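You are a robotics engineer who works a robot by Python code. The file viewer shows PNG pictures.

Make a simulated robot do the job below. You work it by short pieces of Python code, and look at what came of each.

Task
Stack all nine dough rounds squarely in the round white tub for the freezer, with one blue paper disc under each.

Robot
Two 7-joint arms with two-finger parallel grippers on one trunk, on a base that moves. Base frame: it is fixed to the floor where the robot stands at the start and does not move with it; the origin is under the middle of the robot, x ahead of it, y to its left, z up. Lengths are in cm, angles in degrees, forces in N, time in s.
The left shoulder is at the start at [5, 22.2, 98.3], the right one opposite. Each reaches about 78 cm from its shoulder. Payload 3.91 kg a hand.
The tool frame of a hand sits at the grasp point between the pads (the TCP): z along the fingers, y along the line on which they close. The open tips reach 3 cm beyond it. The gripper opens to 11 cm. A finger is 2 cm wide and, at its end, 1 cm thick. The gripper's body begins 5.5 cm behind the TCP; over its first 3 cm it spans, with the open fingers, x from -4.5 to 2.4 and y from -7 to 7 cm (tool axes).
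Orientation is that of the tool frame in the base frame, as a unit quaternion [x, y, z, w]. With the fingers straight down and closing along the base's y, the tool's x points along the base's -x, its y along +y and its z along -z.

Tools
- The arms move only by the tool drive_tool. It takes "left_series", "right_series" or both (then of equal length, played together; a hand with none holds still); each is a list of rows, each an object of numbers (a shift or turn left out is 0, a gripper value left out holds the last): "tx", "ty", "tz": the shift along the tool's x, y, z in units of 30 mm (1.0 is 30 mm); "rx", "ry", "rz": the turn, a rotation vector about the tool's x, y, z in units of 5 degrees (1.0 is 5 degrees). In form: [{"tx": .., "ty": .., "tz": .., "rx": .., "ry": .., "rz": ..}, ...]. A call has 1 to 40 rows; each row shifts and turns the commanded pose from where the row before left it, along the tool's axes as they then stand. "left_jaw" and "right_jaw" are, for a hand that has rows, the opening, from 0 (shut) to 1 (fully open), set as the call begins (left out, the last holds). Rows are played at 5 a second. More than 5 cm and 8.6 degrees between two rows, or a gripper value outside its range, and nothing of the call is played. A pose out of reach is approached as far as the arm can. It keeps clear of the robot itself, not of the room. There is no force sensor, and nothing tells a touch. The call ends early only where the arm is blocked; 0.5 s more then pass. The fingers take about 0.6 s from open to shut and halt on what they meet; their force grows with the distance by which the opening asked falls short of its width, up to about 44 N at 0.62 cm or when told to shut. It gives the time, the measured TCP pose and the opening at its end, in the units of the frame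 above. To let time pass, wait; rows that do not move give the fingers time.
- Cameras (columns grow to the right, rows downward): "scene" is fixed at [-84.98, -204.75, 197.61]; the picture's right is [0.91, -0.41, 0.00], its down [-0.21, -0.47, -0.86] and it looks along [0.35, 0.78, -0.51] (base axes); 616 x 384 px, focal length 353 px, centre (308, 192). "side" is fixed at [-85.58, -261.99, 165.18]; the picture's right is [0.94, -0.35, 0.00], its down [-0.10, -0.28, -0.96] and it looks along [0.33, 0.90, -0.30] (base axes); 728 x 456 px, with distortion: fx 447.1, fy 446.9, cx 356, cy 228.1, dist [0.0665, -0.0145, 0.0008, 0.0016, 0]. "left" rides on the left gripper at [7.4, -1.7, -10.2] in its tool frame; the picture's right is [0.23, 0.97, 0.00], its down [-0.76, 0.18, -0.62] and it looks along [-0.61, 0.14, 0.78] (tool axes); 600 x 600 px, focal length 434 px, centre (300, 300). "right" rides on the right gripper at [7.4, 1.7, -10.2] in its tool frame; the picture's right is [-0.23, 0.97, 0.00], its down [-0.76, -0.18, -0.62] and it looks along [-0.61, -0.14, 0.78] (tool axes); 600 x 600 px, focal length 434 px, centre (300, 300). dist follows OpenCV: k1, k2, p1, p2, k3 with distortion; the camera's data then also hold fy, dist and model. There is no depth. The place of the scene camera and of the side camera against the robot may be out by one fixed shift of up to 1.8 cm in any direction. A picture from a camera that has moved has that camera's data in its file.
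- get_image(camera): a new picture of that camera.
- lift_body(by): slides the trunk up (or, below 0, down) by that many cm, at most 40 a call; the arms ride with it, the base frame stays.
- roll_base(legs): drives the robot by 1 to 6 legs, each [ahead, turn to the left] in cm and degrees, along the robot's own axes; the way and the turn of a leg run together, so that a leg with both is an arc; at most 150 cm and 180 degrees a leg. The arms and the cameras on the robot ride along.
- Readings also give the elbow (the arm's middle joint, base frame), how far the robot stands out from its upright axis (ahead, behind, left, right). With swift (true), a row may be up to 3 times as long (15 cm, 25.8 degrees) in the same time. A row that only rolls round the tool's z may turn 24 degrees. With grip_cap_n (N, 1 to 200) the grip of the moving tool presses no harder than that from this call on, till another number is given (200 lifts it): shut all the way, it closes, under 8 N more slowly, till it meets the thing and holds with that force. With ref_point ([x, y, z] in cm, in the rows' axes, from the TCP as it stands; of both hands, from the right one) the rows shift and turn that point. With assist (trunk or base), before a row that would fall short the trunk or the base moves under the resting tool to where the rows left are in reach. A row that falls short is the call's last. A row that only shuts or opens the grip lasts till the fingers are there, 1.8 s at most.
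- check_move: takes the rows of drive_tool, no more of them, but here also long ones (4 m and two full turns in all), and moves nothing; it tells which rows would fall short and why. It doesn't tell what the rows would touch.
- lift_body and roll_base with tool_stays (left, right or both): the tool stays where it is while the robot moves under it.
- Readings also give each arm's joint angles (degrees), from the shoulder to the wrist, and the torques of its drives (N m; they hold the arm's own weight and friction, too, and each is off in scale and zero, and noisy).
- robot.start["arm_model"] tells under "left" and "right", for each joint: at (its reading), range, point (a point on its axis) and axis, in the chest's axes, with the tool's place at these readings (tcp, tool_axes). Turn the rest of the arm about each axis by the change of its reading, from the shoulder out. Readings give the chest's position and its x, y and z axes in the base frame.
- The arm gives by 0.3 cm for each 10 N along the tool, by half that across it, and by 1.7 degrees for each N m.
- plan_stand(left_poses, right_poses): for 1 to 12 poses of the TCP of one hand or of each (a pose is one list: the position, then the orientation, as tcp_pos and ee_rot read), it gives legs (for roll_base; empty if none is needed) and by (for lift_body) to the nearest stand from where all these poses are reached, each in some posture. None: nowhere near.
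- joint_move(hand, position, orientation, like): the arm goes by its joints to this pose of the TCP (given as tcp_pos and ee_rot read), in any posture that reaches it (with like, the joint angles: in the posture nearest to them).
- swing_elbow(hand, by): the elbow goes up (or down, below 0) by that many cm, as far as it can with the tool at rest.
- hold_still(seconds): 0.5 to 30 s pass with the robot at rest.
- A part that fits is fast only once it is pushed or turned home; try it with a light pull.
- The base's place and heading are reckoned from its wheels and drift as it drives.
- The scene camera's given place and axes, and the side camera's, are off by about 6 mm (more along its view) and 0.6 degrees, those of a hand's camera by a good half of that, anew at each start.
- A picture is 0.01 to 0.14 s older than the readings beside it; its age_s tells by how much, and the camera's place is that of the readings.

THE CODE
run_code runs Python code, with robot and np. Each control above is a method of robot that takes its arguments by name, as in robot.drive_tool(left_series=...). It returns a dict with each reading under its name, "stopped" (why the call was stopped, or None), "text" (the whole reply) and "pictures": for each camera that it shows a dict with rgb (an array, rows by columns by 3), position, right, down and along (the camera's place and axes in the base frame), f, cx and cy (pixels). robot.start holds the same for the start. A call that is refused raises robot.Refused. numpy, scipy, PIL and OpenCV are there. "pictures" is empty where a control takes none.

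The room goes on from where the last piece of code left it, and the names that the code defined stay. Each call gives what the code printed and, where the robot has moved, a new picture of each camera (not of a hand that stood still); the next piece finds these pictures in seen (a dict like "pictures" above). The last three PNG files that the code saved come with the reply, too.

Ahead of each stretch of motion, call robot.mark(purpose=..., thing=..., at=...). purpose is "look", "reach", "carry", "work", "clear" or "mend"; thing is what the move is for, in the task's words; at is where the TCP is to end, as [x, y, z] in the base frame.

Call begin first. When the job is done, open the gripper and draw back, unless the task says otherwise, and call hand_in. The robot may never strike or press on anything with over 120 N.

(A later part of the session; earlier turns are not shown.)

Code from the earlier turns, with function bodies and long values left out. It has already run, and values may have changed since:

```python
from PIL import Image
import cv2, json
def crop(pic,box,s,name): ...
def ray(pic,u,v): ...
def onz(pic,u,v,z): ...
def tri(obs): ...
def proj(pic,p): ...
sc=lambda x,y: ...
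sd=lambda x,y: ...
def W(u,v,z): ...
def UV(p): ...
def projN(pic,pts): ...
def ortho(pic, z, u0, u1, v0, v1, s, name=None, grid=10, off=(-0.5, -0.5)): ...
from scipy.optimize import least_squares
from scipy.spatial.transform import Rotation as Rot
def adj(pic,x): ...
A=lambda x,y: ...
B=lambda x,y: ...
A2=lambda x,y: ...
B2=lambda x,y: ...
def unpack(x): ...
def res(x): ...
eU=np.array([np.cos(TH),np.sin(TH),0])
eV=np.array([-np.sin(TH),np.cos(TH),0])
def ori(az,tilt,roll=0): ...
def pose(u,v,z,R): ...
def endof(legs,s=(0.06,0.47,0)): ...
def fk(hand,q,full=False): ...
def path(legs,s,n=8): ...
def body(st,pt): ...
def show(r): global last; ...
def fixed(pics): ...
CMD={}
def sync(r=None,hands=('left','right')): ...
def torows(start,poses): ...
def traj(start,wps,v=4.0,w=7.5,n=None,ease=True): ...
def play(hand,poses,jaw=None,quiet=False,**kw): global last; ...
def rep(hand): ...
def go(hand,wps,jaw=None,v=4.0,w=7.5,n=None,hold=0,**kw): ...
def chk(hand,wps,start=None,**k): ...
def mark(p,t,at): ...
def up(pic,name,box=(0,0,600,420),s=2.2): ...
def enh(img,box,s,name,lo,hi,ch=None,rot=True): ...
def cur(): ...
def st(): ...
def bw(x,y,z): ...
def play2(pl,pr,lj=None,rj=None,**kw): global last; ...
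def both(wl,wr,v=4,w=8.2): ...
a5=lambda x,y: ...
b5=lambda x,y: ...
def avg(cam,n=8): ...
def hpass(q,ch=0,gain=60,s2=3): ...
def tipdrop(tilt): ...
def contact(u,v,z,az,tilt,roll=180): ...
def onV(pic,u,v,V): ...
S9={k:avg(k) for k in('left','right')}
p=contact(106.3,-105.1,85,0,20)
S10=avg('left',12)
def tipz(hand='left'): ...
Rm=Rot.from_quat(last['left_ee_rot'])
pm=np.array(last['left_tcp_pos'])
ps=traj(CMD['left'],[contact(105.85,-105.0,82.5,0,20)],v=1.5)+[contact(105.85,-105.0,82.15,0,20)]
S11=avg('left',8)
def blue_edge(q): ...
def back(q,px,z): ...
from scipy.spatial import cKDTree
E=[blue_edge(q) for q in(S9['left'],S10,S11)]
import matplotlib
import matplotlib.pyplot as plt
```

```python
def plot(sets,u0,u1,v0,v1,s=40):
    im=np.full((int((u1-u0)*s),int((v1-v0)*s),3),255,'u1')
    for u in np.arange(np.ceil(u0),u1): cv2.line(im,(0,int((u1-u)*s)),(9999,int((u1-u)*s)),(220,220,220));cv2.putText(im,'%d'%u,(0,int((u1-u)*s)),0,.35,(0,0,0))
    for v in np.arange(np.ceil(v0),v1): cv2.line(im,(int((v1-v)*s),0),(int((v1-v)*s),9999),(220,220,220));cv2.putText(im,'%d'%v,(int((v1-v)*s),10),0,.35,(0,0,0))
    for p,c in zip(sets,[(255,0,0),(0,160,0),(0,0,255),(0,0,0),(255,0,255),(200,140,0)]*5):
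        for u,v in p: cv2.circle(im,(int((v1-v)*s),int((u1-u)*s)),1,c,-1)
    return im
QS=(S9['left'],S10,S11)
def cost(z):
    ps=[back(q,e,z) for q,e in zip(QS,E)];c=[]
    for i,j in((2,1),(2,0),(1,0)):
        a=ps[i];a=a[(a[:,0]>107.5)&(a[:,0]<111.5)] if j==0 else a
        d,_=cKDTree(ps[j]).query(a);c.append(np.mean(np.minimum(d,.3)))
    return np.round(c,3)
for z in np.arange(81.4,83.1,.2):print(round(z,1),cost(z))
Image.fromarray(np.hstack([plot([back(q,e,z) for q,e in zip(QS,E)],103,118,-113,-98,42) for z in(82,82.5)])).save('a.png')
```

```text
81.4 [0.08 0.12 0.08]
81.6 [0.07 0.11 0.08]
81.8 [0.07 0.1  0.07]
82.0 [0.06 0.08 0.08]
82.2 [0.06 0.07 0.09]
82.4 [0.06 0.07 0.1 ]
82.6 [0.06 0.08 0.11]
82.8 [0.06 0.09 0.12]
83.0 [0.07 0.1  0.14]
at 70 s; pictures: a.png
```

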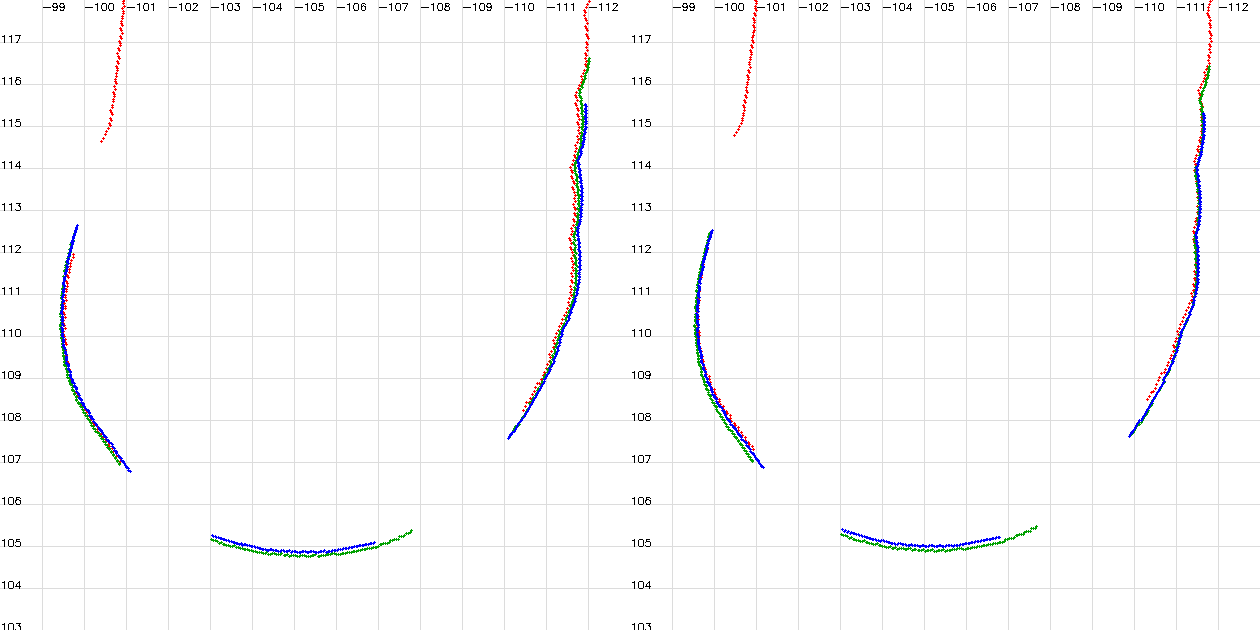

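```python
def camtool(q,hand='left'):
    R=Rot.from_quat(last[hand+'_ee_rot']);p=np.array(last[hand+'_tcp_pos'])
    return R.inv().apply(q['position']-p),R.inv().apply([q['right'],q['down'],q['along']])
cp,cA=camtool(S11)
obs=[((1,-1,11.01),(132,176)),((-1,-1,11.01),(132,228)),((1,1,11.01),(466,247)),((-1,1,11.01),(441,289)),((1,-1,4.59),(234,197.5)),((1,1,4.59),(377,228.5)),((-1,1,4.59),(358,273))]
def rs(x):
    r=[]
    for (a,b,w),px in obs:
        c=cA@(np.array([a*x[4],b*(w/2+x[3]),3])-cp-x[:3]);r+=list(300+434*c[:2]/c[2]-px)
    return r
s=least_squares(rs,[0,0,0,.1,1]);print(s.x,np.round(s.fun,1))
DCL=s.x[:3].copy();CAL=cA.copy()
def corr(q):
    q=dict(q);Rt_=np.array([q['right'],q['down'],q['along']]).T@CAL
    q['position']=q['position']+Rt_@DCL;return q
e=back(corr(S11),E[2],82.05);print('near edge',e[np.argmin(e[:,0])],'left',e[np.argmax(e[:,1])])
```

```text
[ 0.11 -0.02  0.48  0.1   0.95] [-0.7  0.3 -0.   0.9 -1.1 -0.8  0.7 -0.1  0.4  0.4 -0.4 -0.8  1.3 -0.1]
near edge [ 105.24 -105.02] left [110.82 -99.56]
at 70 s; pictures: none, as the robot has not moved
```

```python
mark('reach','blue paper disc',contact(106.3,-105.0,81.8,0,20)[0])
play('left',[contact(105.95,-104.95,82.25,0,20),contact(106.3,-104.95,82.2,0,20),contact(106.3,-104.95,81.75,0,20)]);print(tipz(),last['left_joint torques'])
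q0=robot.get_image(camera='left')['pictures']['left']
mark('work','blue paper disc',CMD['left'][0])
play('left',[CMD['left']]*2,jaw=0.2);print(tipz(),last['left_joint torques'])
q1=robot.get_image(camera='left')['pictures']['left']
Image.fromarray(np.hstack([q0['rgb'][:420],q1['rgb'][:420]])).save('a.png')
def rview(name='b.png',box=(200,200,460,380),s=5):
    q=robot.get_image(camera='right')['pictures']['right'];up(q,name,box,s);return q
rview()
```

```text
t 70.9 left [ 106.27 -104.98   85.34] err [ 0.05 -0.03  0.43] 0.2 w 4.59 q [107.6, 88.8, -102.7, 114.2, 73.9, -86.7, -111.9] elb [ 87.2  -79.12 100.91] chest z 100.38
[ 106.36 -104.99   82.18] [2.98, -2.08, 4.62, 0.46, 0.05, 0.12, -0.01]
t 72.1 left [ 106.29 -104.99   85.37] err [ 0.08 -0.04  0.46] 0.2 w 2.16 q [107.5, 88.6, -102.6, 114.1, 73.7, -86.9, -111.8] elb [ 87.2  -79.12 100.91] chest z 100.36
[ 106.38 -104.99   82.21] [3.05, -2.32, 4.37, 0.3, 0.07, 0.26, 0.04]
at 72 s; pictures: scene, left, side, a.png, b.png
```

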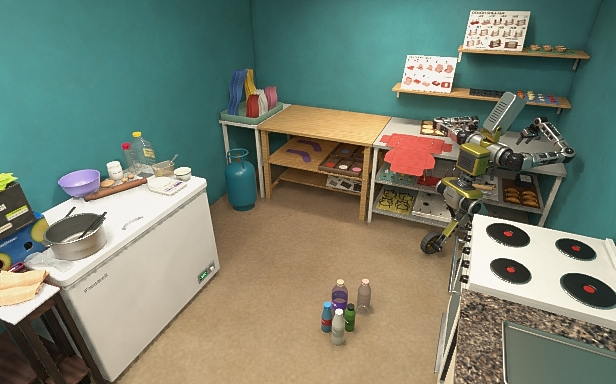

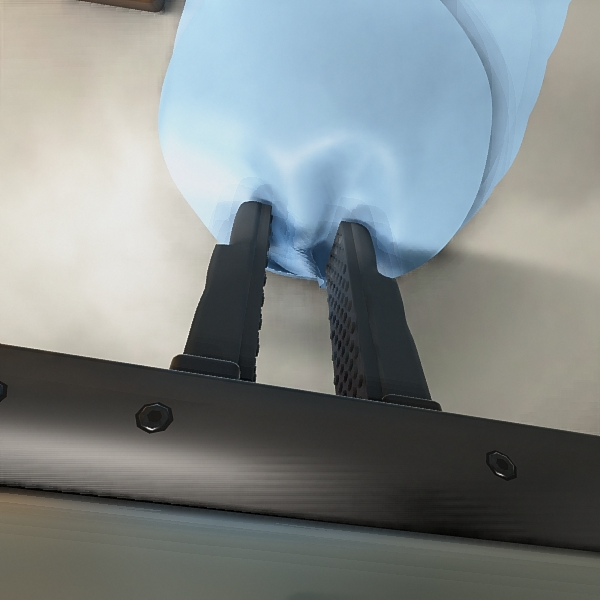

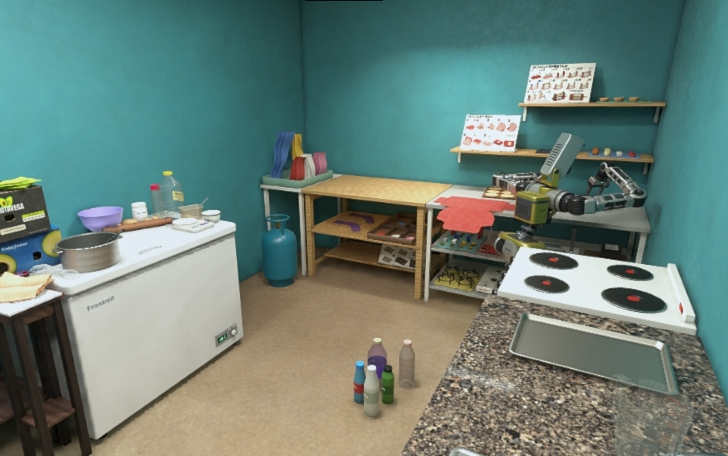

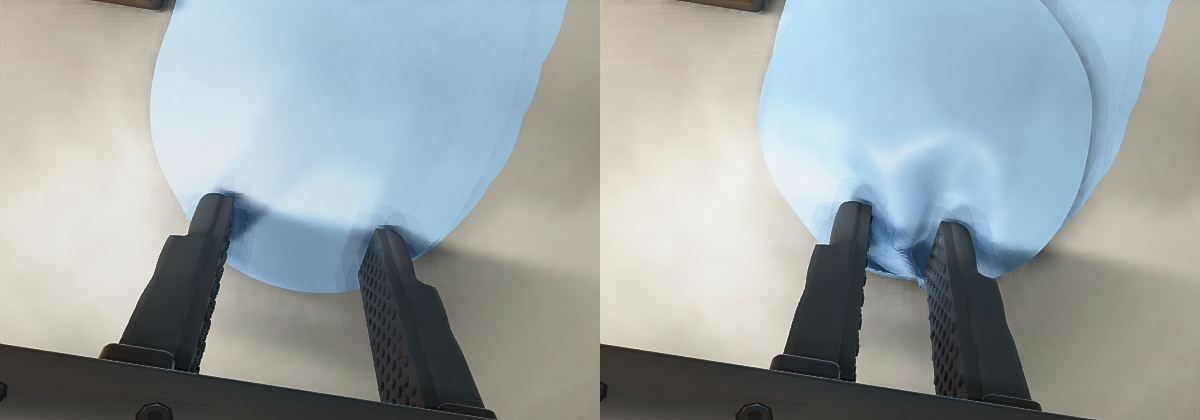

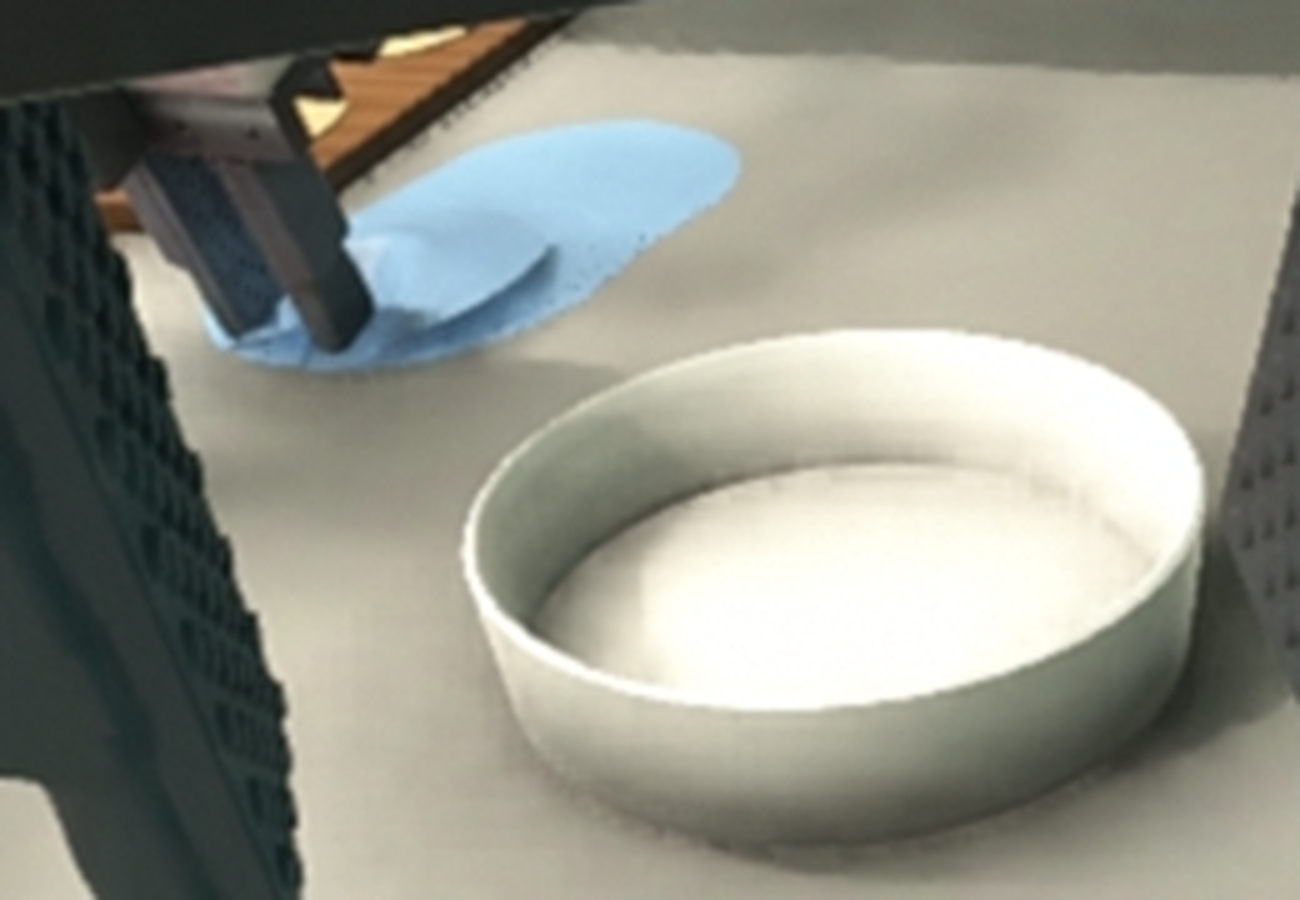

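```python
q=avg('left',6)
crop(q,(200,110,440,330),5,'a.png')
Image.fromarray(np.hstack([ortho(corr(S11),82.1,102,118,-113,-97,36,grid=2),ortho(corr(q),82.1,102,118,-113,-97,36,grid=2)])).save('b.png')
```

```text
at 72 s; pictures: a.png, b.png
```

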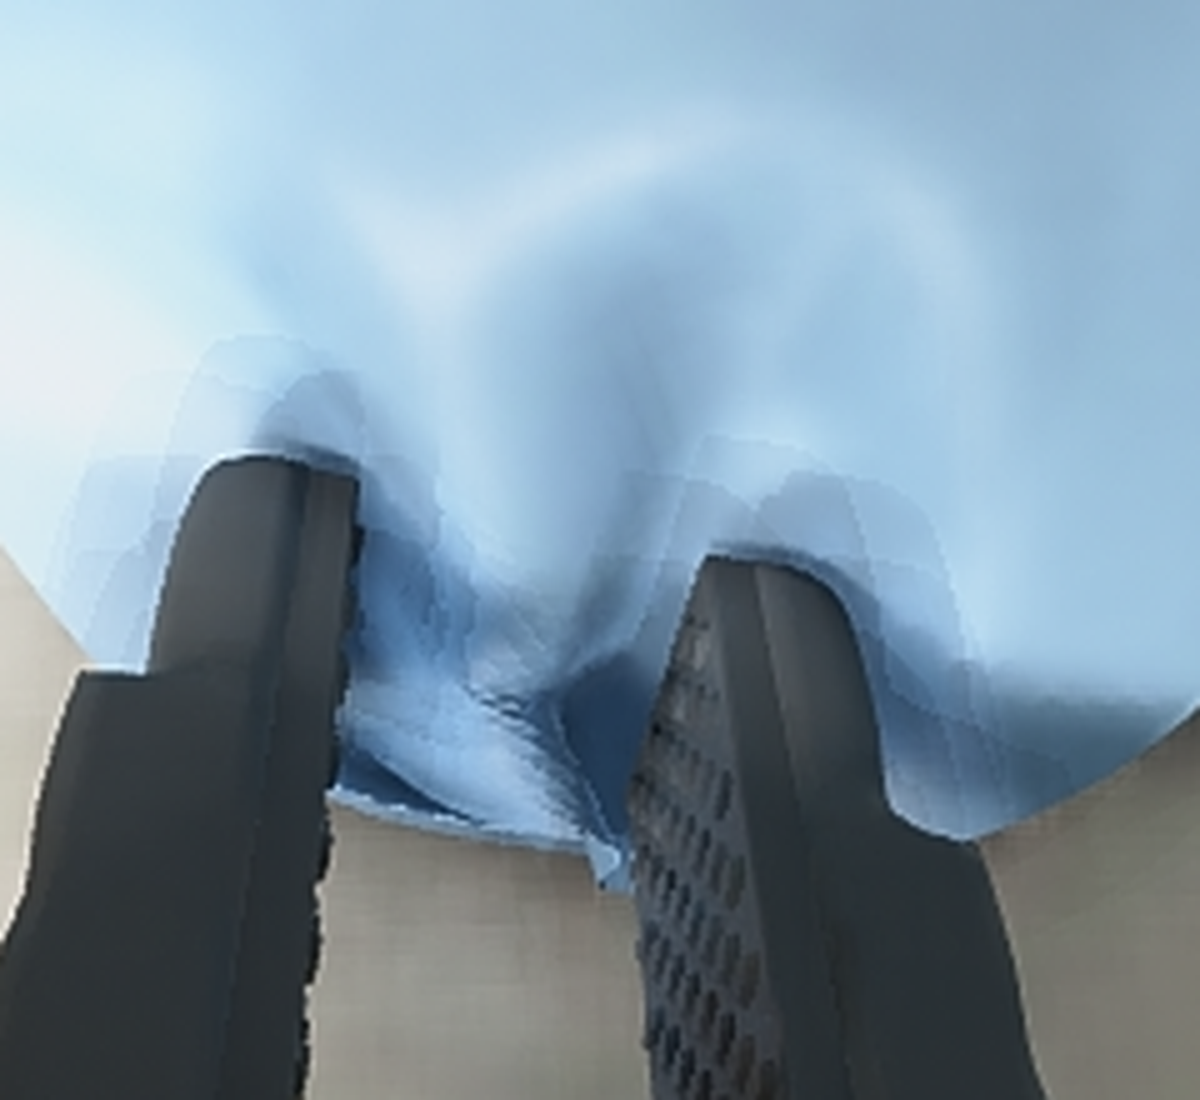

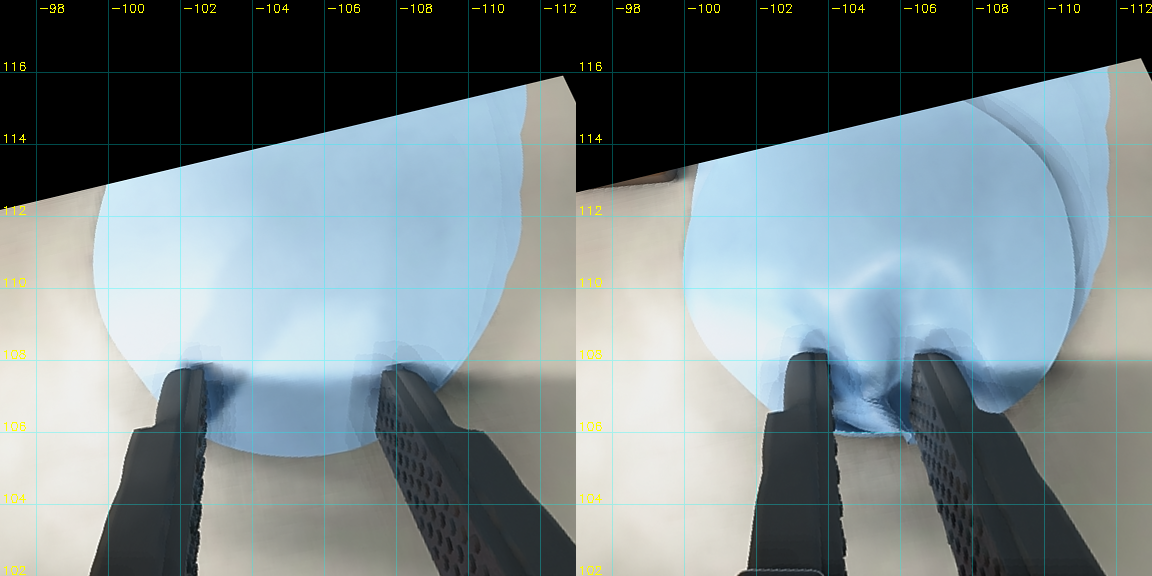

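```python
mark('work','blue paper disc',contact(106.3,-104.95,82.15,0,20)[0])
play('left',[contact(106.3,-104.95,82.1,0,20),contact(106.3,-104.95,82.15,0,20),contact(106.3,-104.95,82.2,0,20)],jaw=0,grip_cap_n=8);print(tipz())
q0=robot.get_image(camera='left')['pictures']['left']
mark('carry','blue paper disc',contact(104,-106,88,0,20)[0])
go('left',[contact(105.8,-105,84,0,20),contact(103,-107,88.5,-5,20)],v=2)
q1=robot.get_image(camera='left')['pictures']['left']
Image.fromarray(np.hstack([q0['rgb'][:420],q1['rgb'][:420]])).save('a.png')
rview()
```

```text
t 73.2 left [ 106.26 -105.16   85.6 ] err [ 0.04 -0.21  0.24] 0.3 w 1.17 q [107.6, 88.5, -102.2, 113.9, 74.2, -87.4, -112.0] elb [ 87.56 -79.38 101.17] chest z 100.36
[ 106.33 -105.15   82.44]
t 74.9 left [ 102.97 -107.1    91.85] err [ 0.06 -0.11  0.19] 0.1 w 0.18 q [112.4, 85.9, -94.5, 118.2, 80.8, -97.9, -112.3] elb [ 88.36 -80.08 101.71] chest z 100.36
at 75 s; pictures: scene, left, side, a.png, b.png
```

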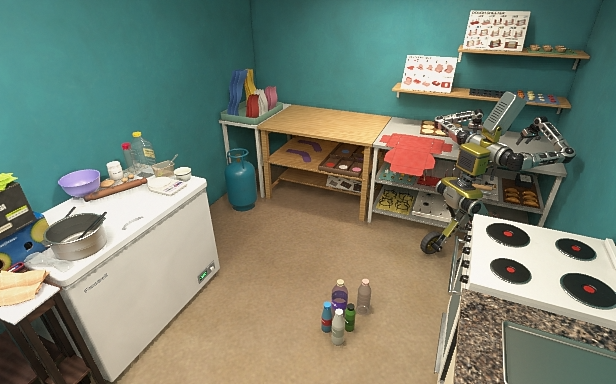

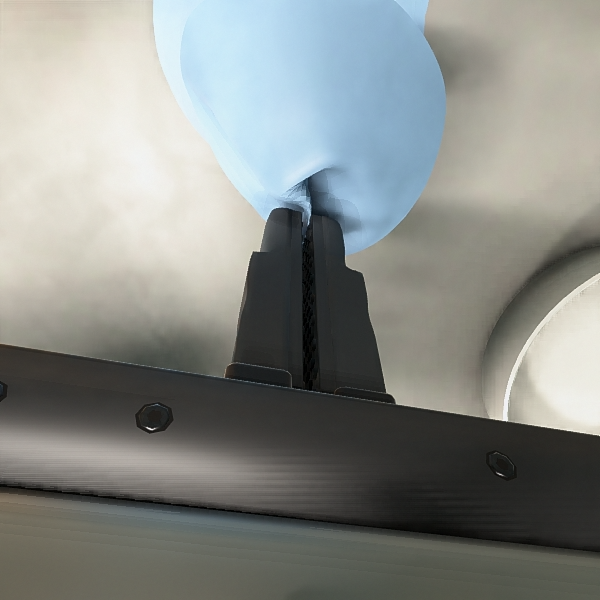

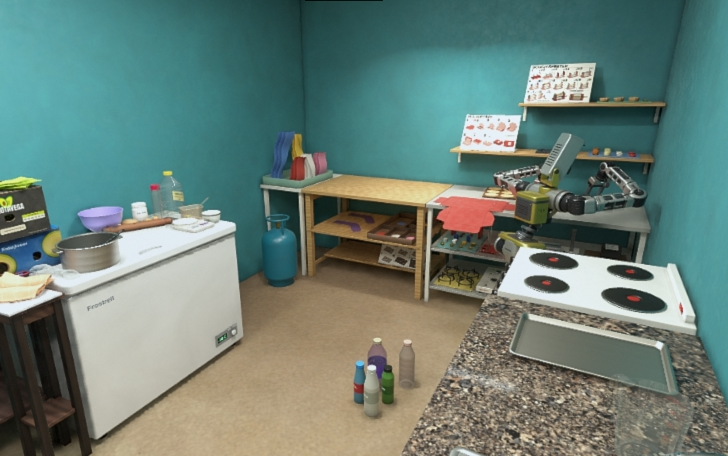

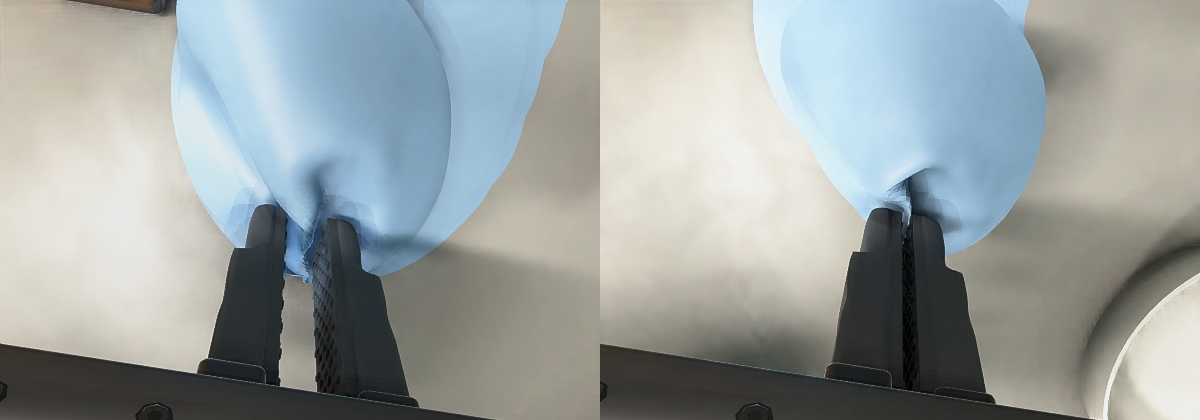

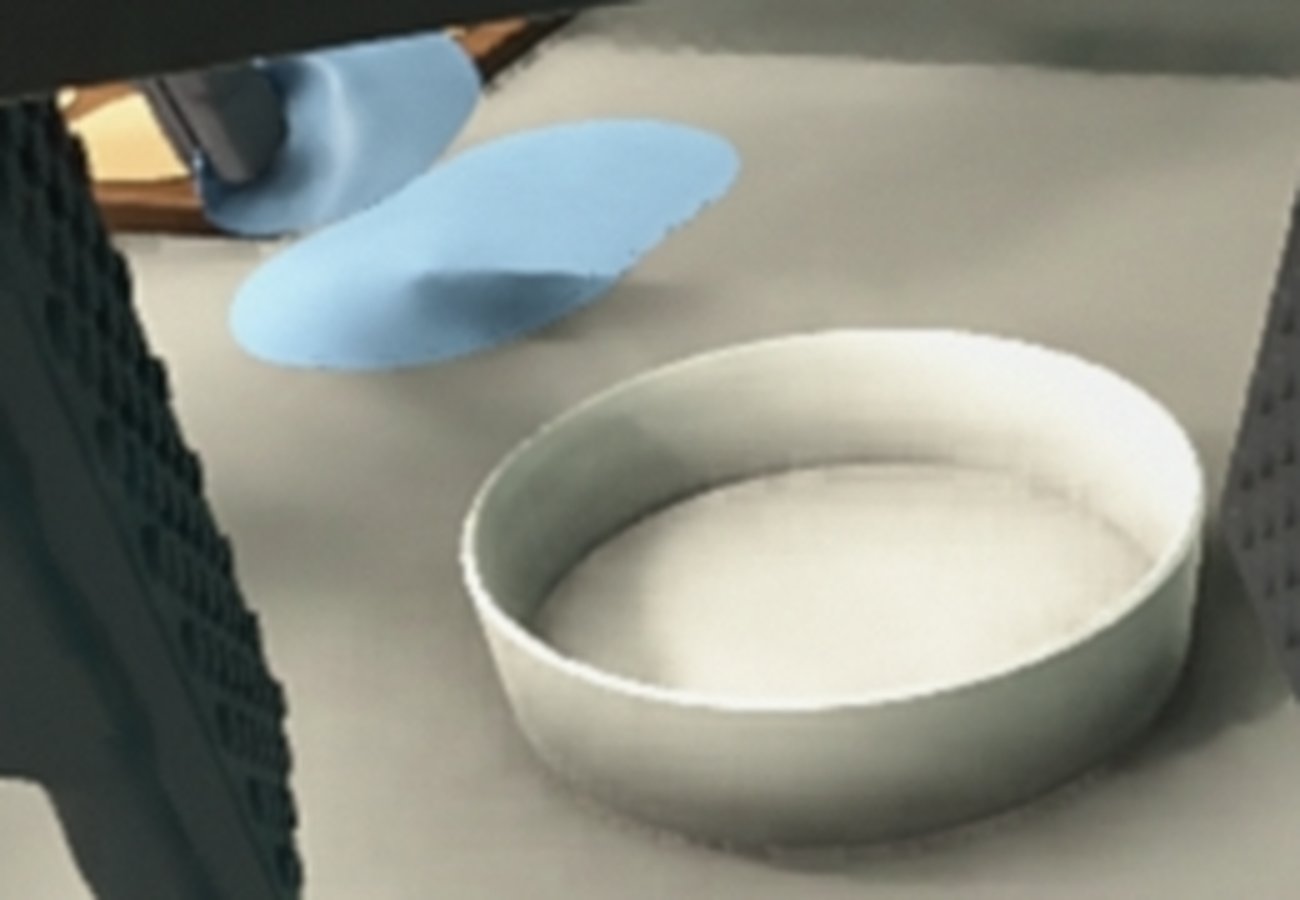

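```python
TUB=np.array([97.75,-125.8])
def dirv(az): return np.array([np.cos(np.radians(az)),np.sin(np.radians(az))])
AZT=-30
c=TUB-4.45*dirv(AZT)
mark('carry','blue paper disc',contact(c[0],c[1],82.4,AZT,20)[0])
go('left',[contact(c[0],c[1],88.5,AZT,20)],v=3.5)
q=corr(avg('left',3));ortho(q,85.4,86,110,-138,-114,30,'a.png',grid=2)
qr=rview()
ortho(qr,85.4,86,110,-138,-114,30,'c.png',grid=2)
```

```text
t 76.8 left [  93.95 -123.63   91.58] err [ 0.13 -0.1  -0.08] 0.2 w 0.18 q [111.5, 58.7, -97.1, 120.3, 86.0, -88.7, -106.1] elb [ 93.42 -91.76 106.7 ] chest z 100.7
at 77 s; pictures: scene, left, side, a.png, b.png, c.png
```

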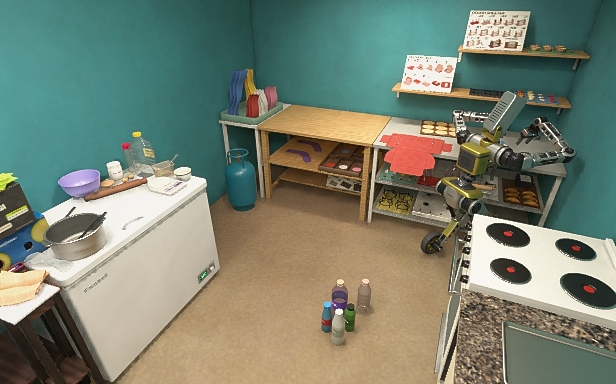

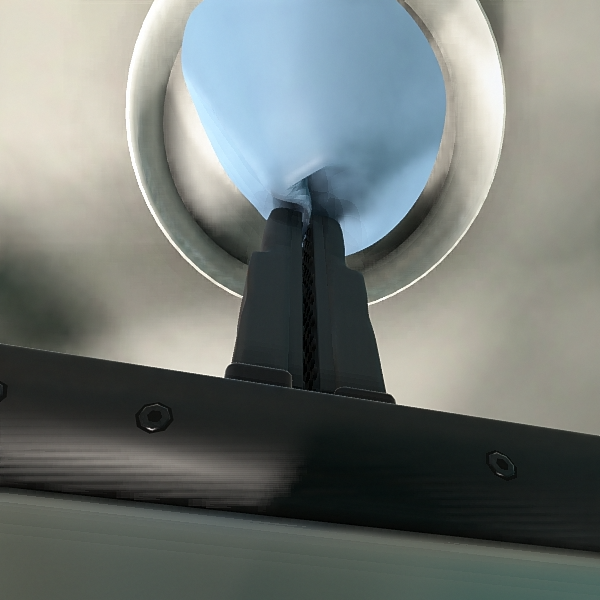

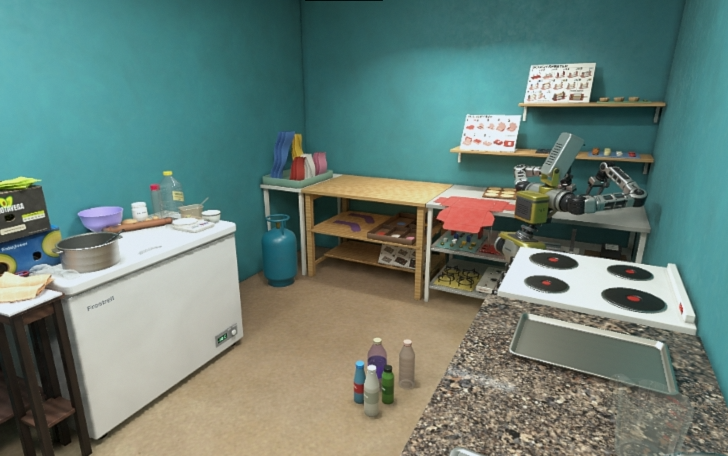

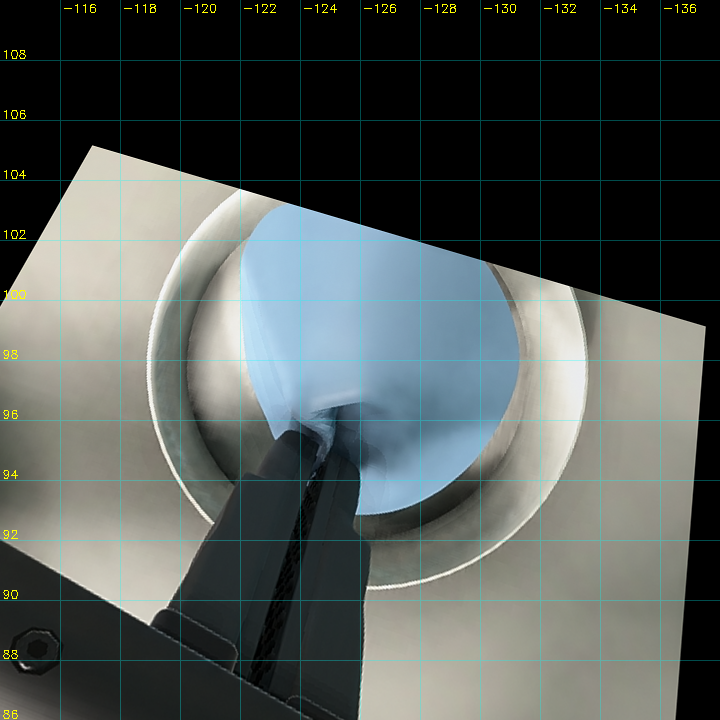

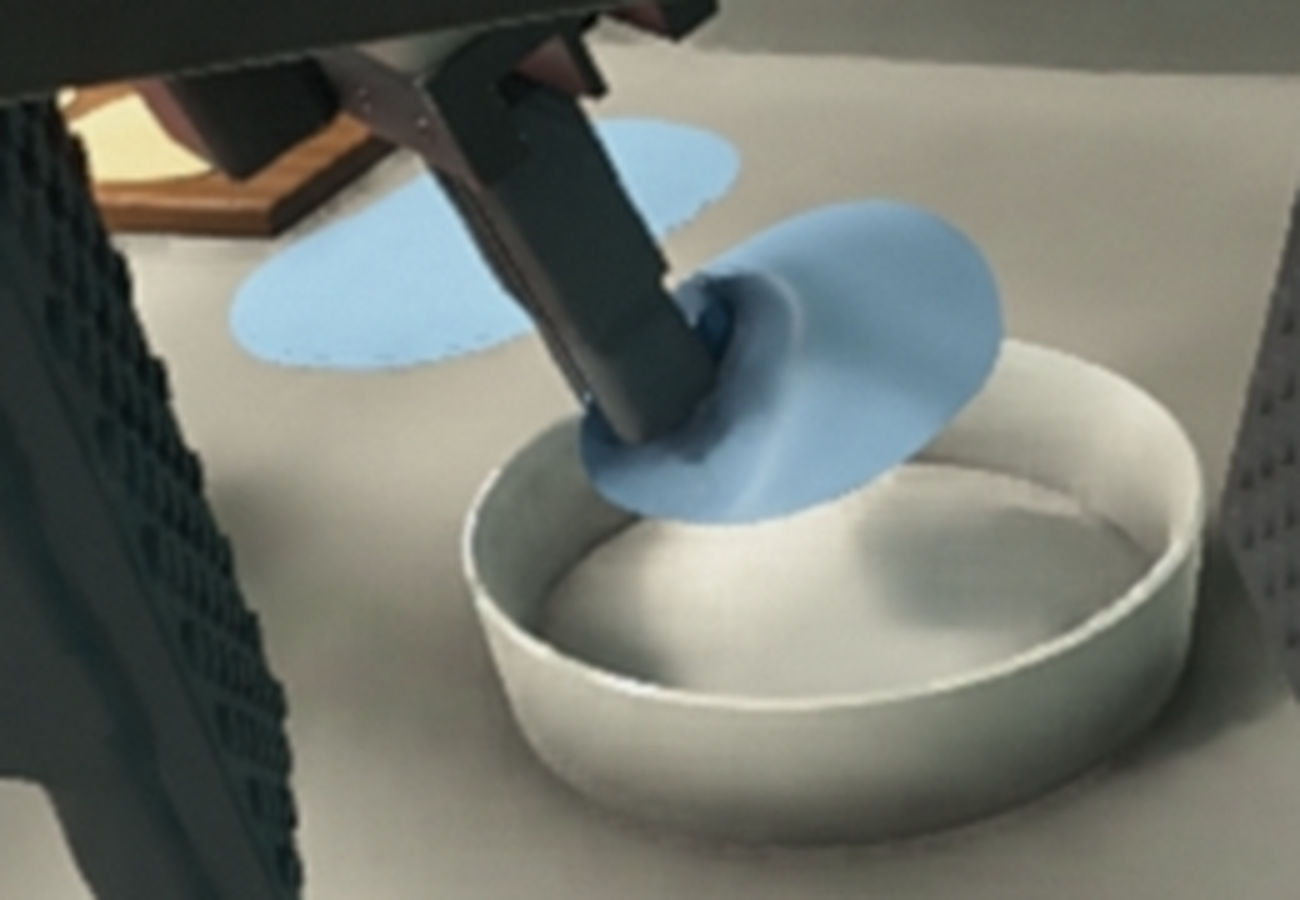

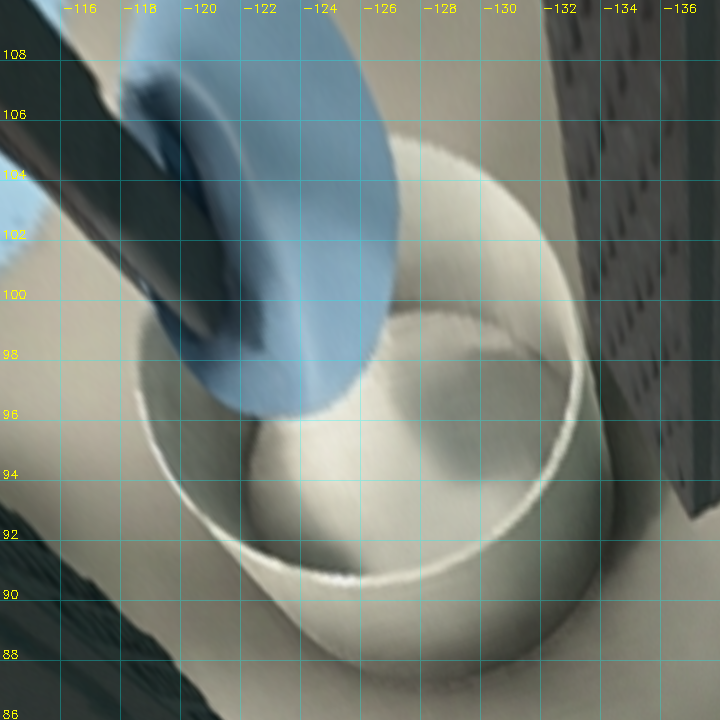

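```python
TUB=np.array([97.72,-126.2])
c=TUB-4.45*dirv(AZT)
mark('carry','blue paper disc',contact(c[0],c[1],82.4,AZT,20)[0])
go('left',[contact(c[0],c[1],82.4,AZT,20)],v=1.6);print(tipz())
q0=robot.get_image(camera='left')['pictures']['left']
mark('clear','blue paper disc',contact(c[0],c[1],88,AZT,20)[0])
play('left',[CMD['left']]*2,jaw=0.42,grip_cap_n=200);print(tipz())
q1=robot.get_image(camera='left')['pictures']['left']
Image.fromarray(np.hstack([q0['rgb'][:420],q1['rgb'][:420]])).save('a.png')
qr=rview()
```

```text
t 78.2 left [  93.86 -124.07   86.05] err [ 0.07 -0.14  0.49] 0.5 w 0.2 q [106.9, 58.2, -102.8, 122.1, 78.3, -82.0, -102.4] elb [ 93.91 -92.75 104.73] chest z 100.41
[  93.96 -124.13   82.89]
t 79.1 left [  93.9  -124.18   85.72] err [ 0.11 -0.24  0.16] 0.2 w 4.66 q [106.5, 58.4, -102.8, 121.9, 78.6, -81.7, -102.8] elb [ 93.78 -92.59 105.06] chest z 100.4
[  93.97 -124.22   82.56]
at 79 s; pictures: scene, left, side, a.png, b.png
```

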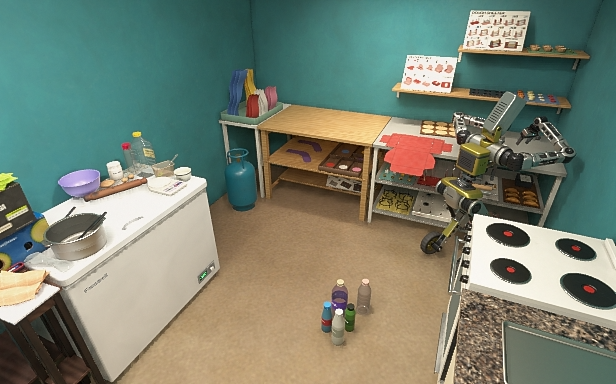

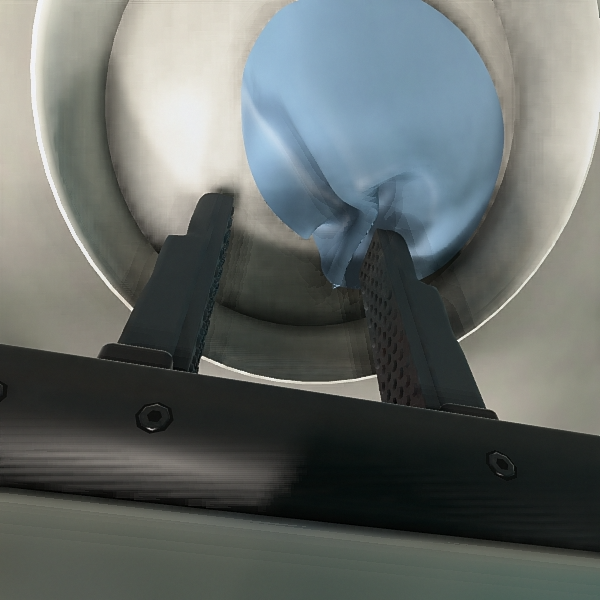

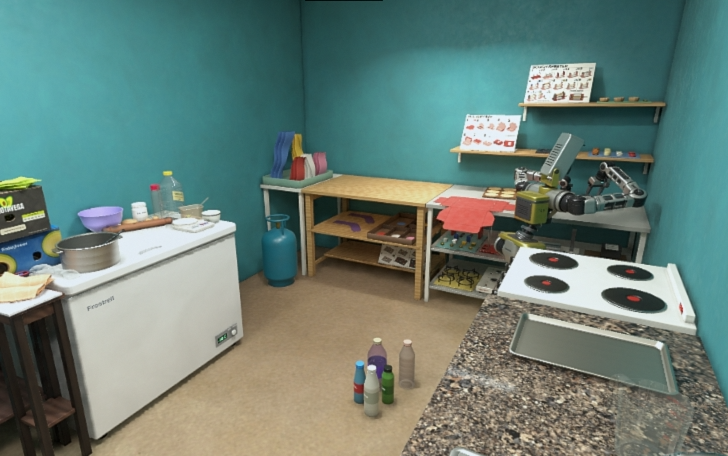

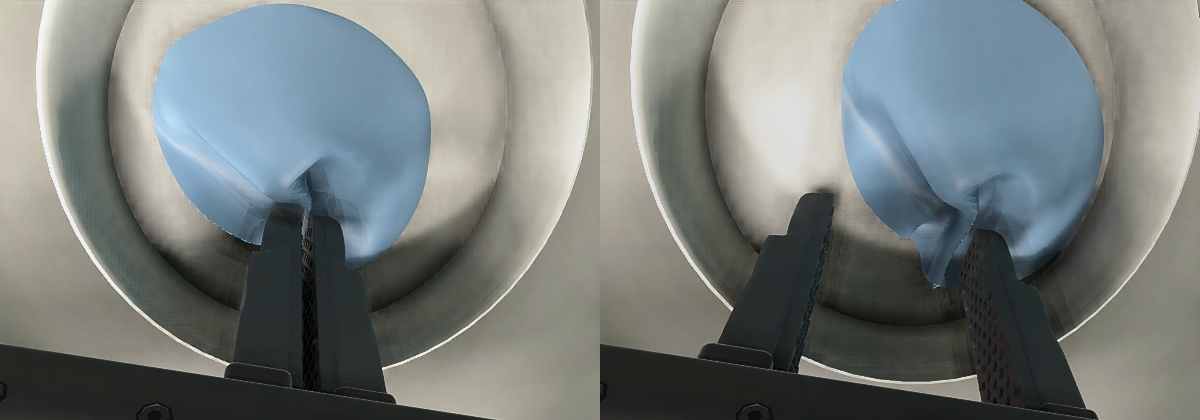

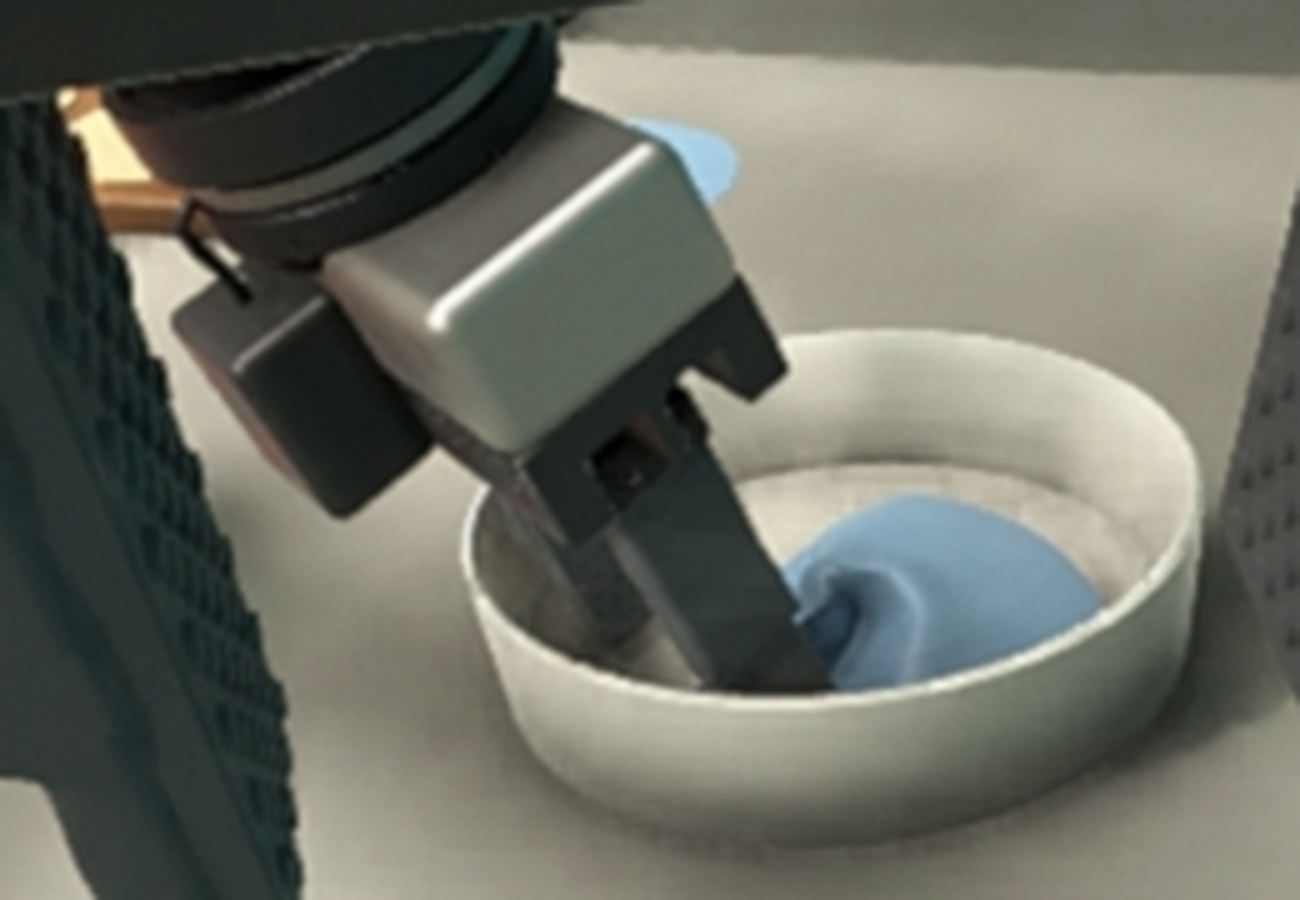

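```python
q=avg('left',4)
crop(q,(220,80,520,320),4,'a.png')
go('left',[contact(c[0],c[1],84.2,AZT,20)],v=1.0)
q=avg('left',4)
crop(q,(220,40,520,320),4,'b.png')
qr=rview('c.png')
```

```text
t 79.9 left [  93.99 -124.14   87.5 ] err [ 0.2  -0.2   0.14] 0.2 w 4.66 q [108.2, 58.2, -101.2, 121.2, 81.0, -83.7, -103.8] elb [ 93.82 -92.73 105.5 ] chest z 100.4
at 80 s; pictures: scene, left, side, a.png, b.png, c.png
```

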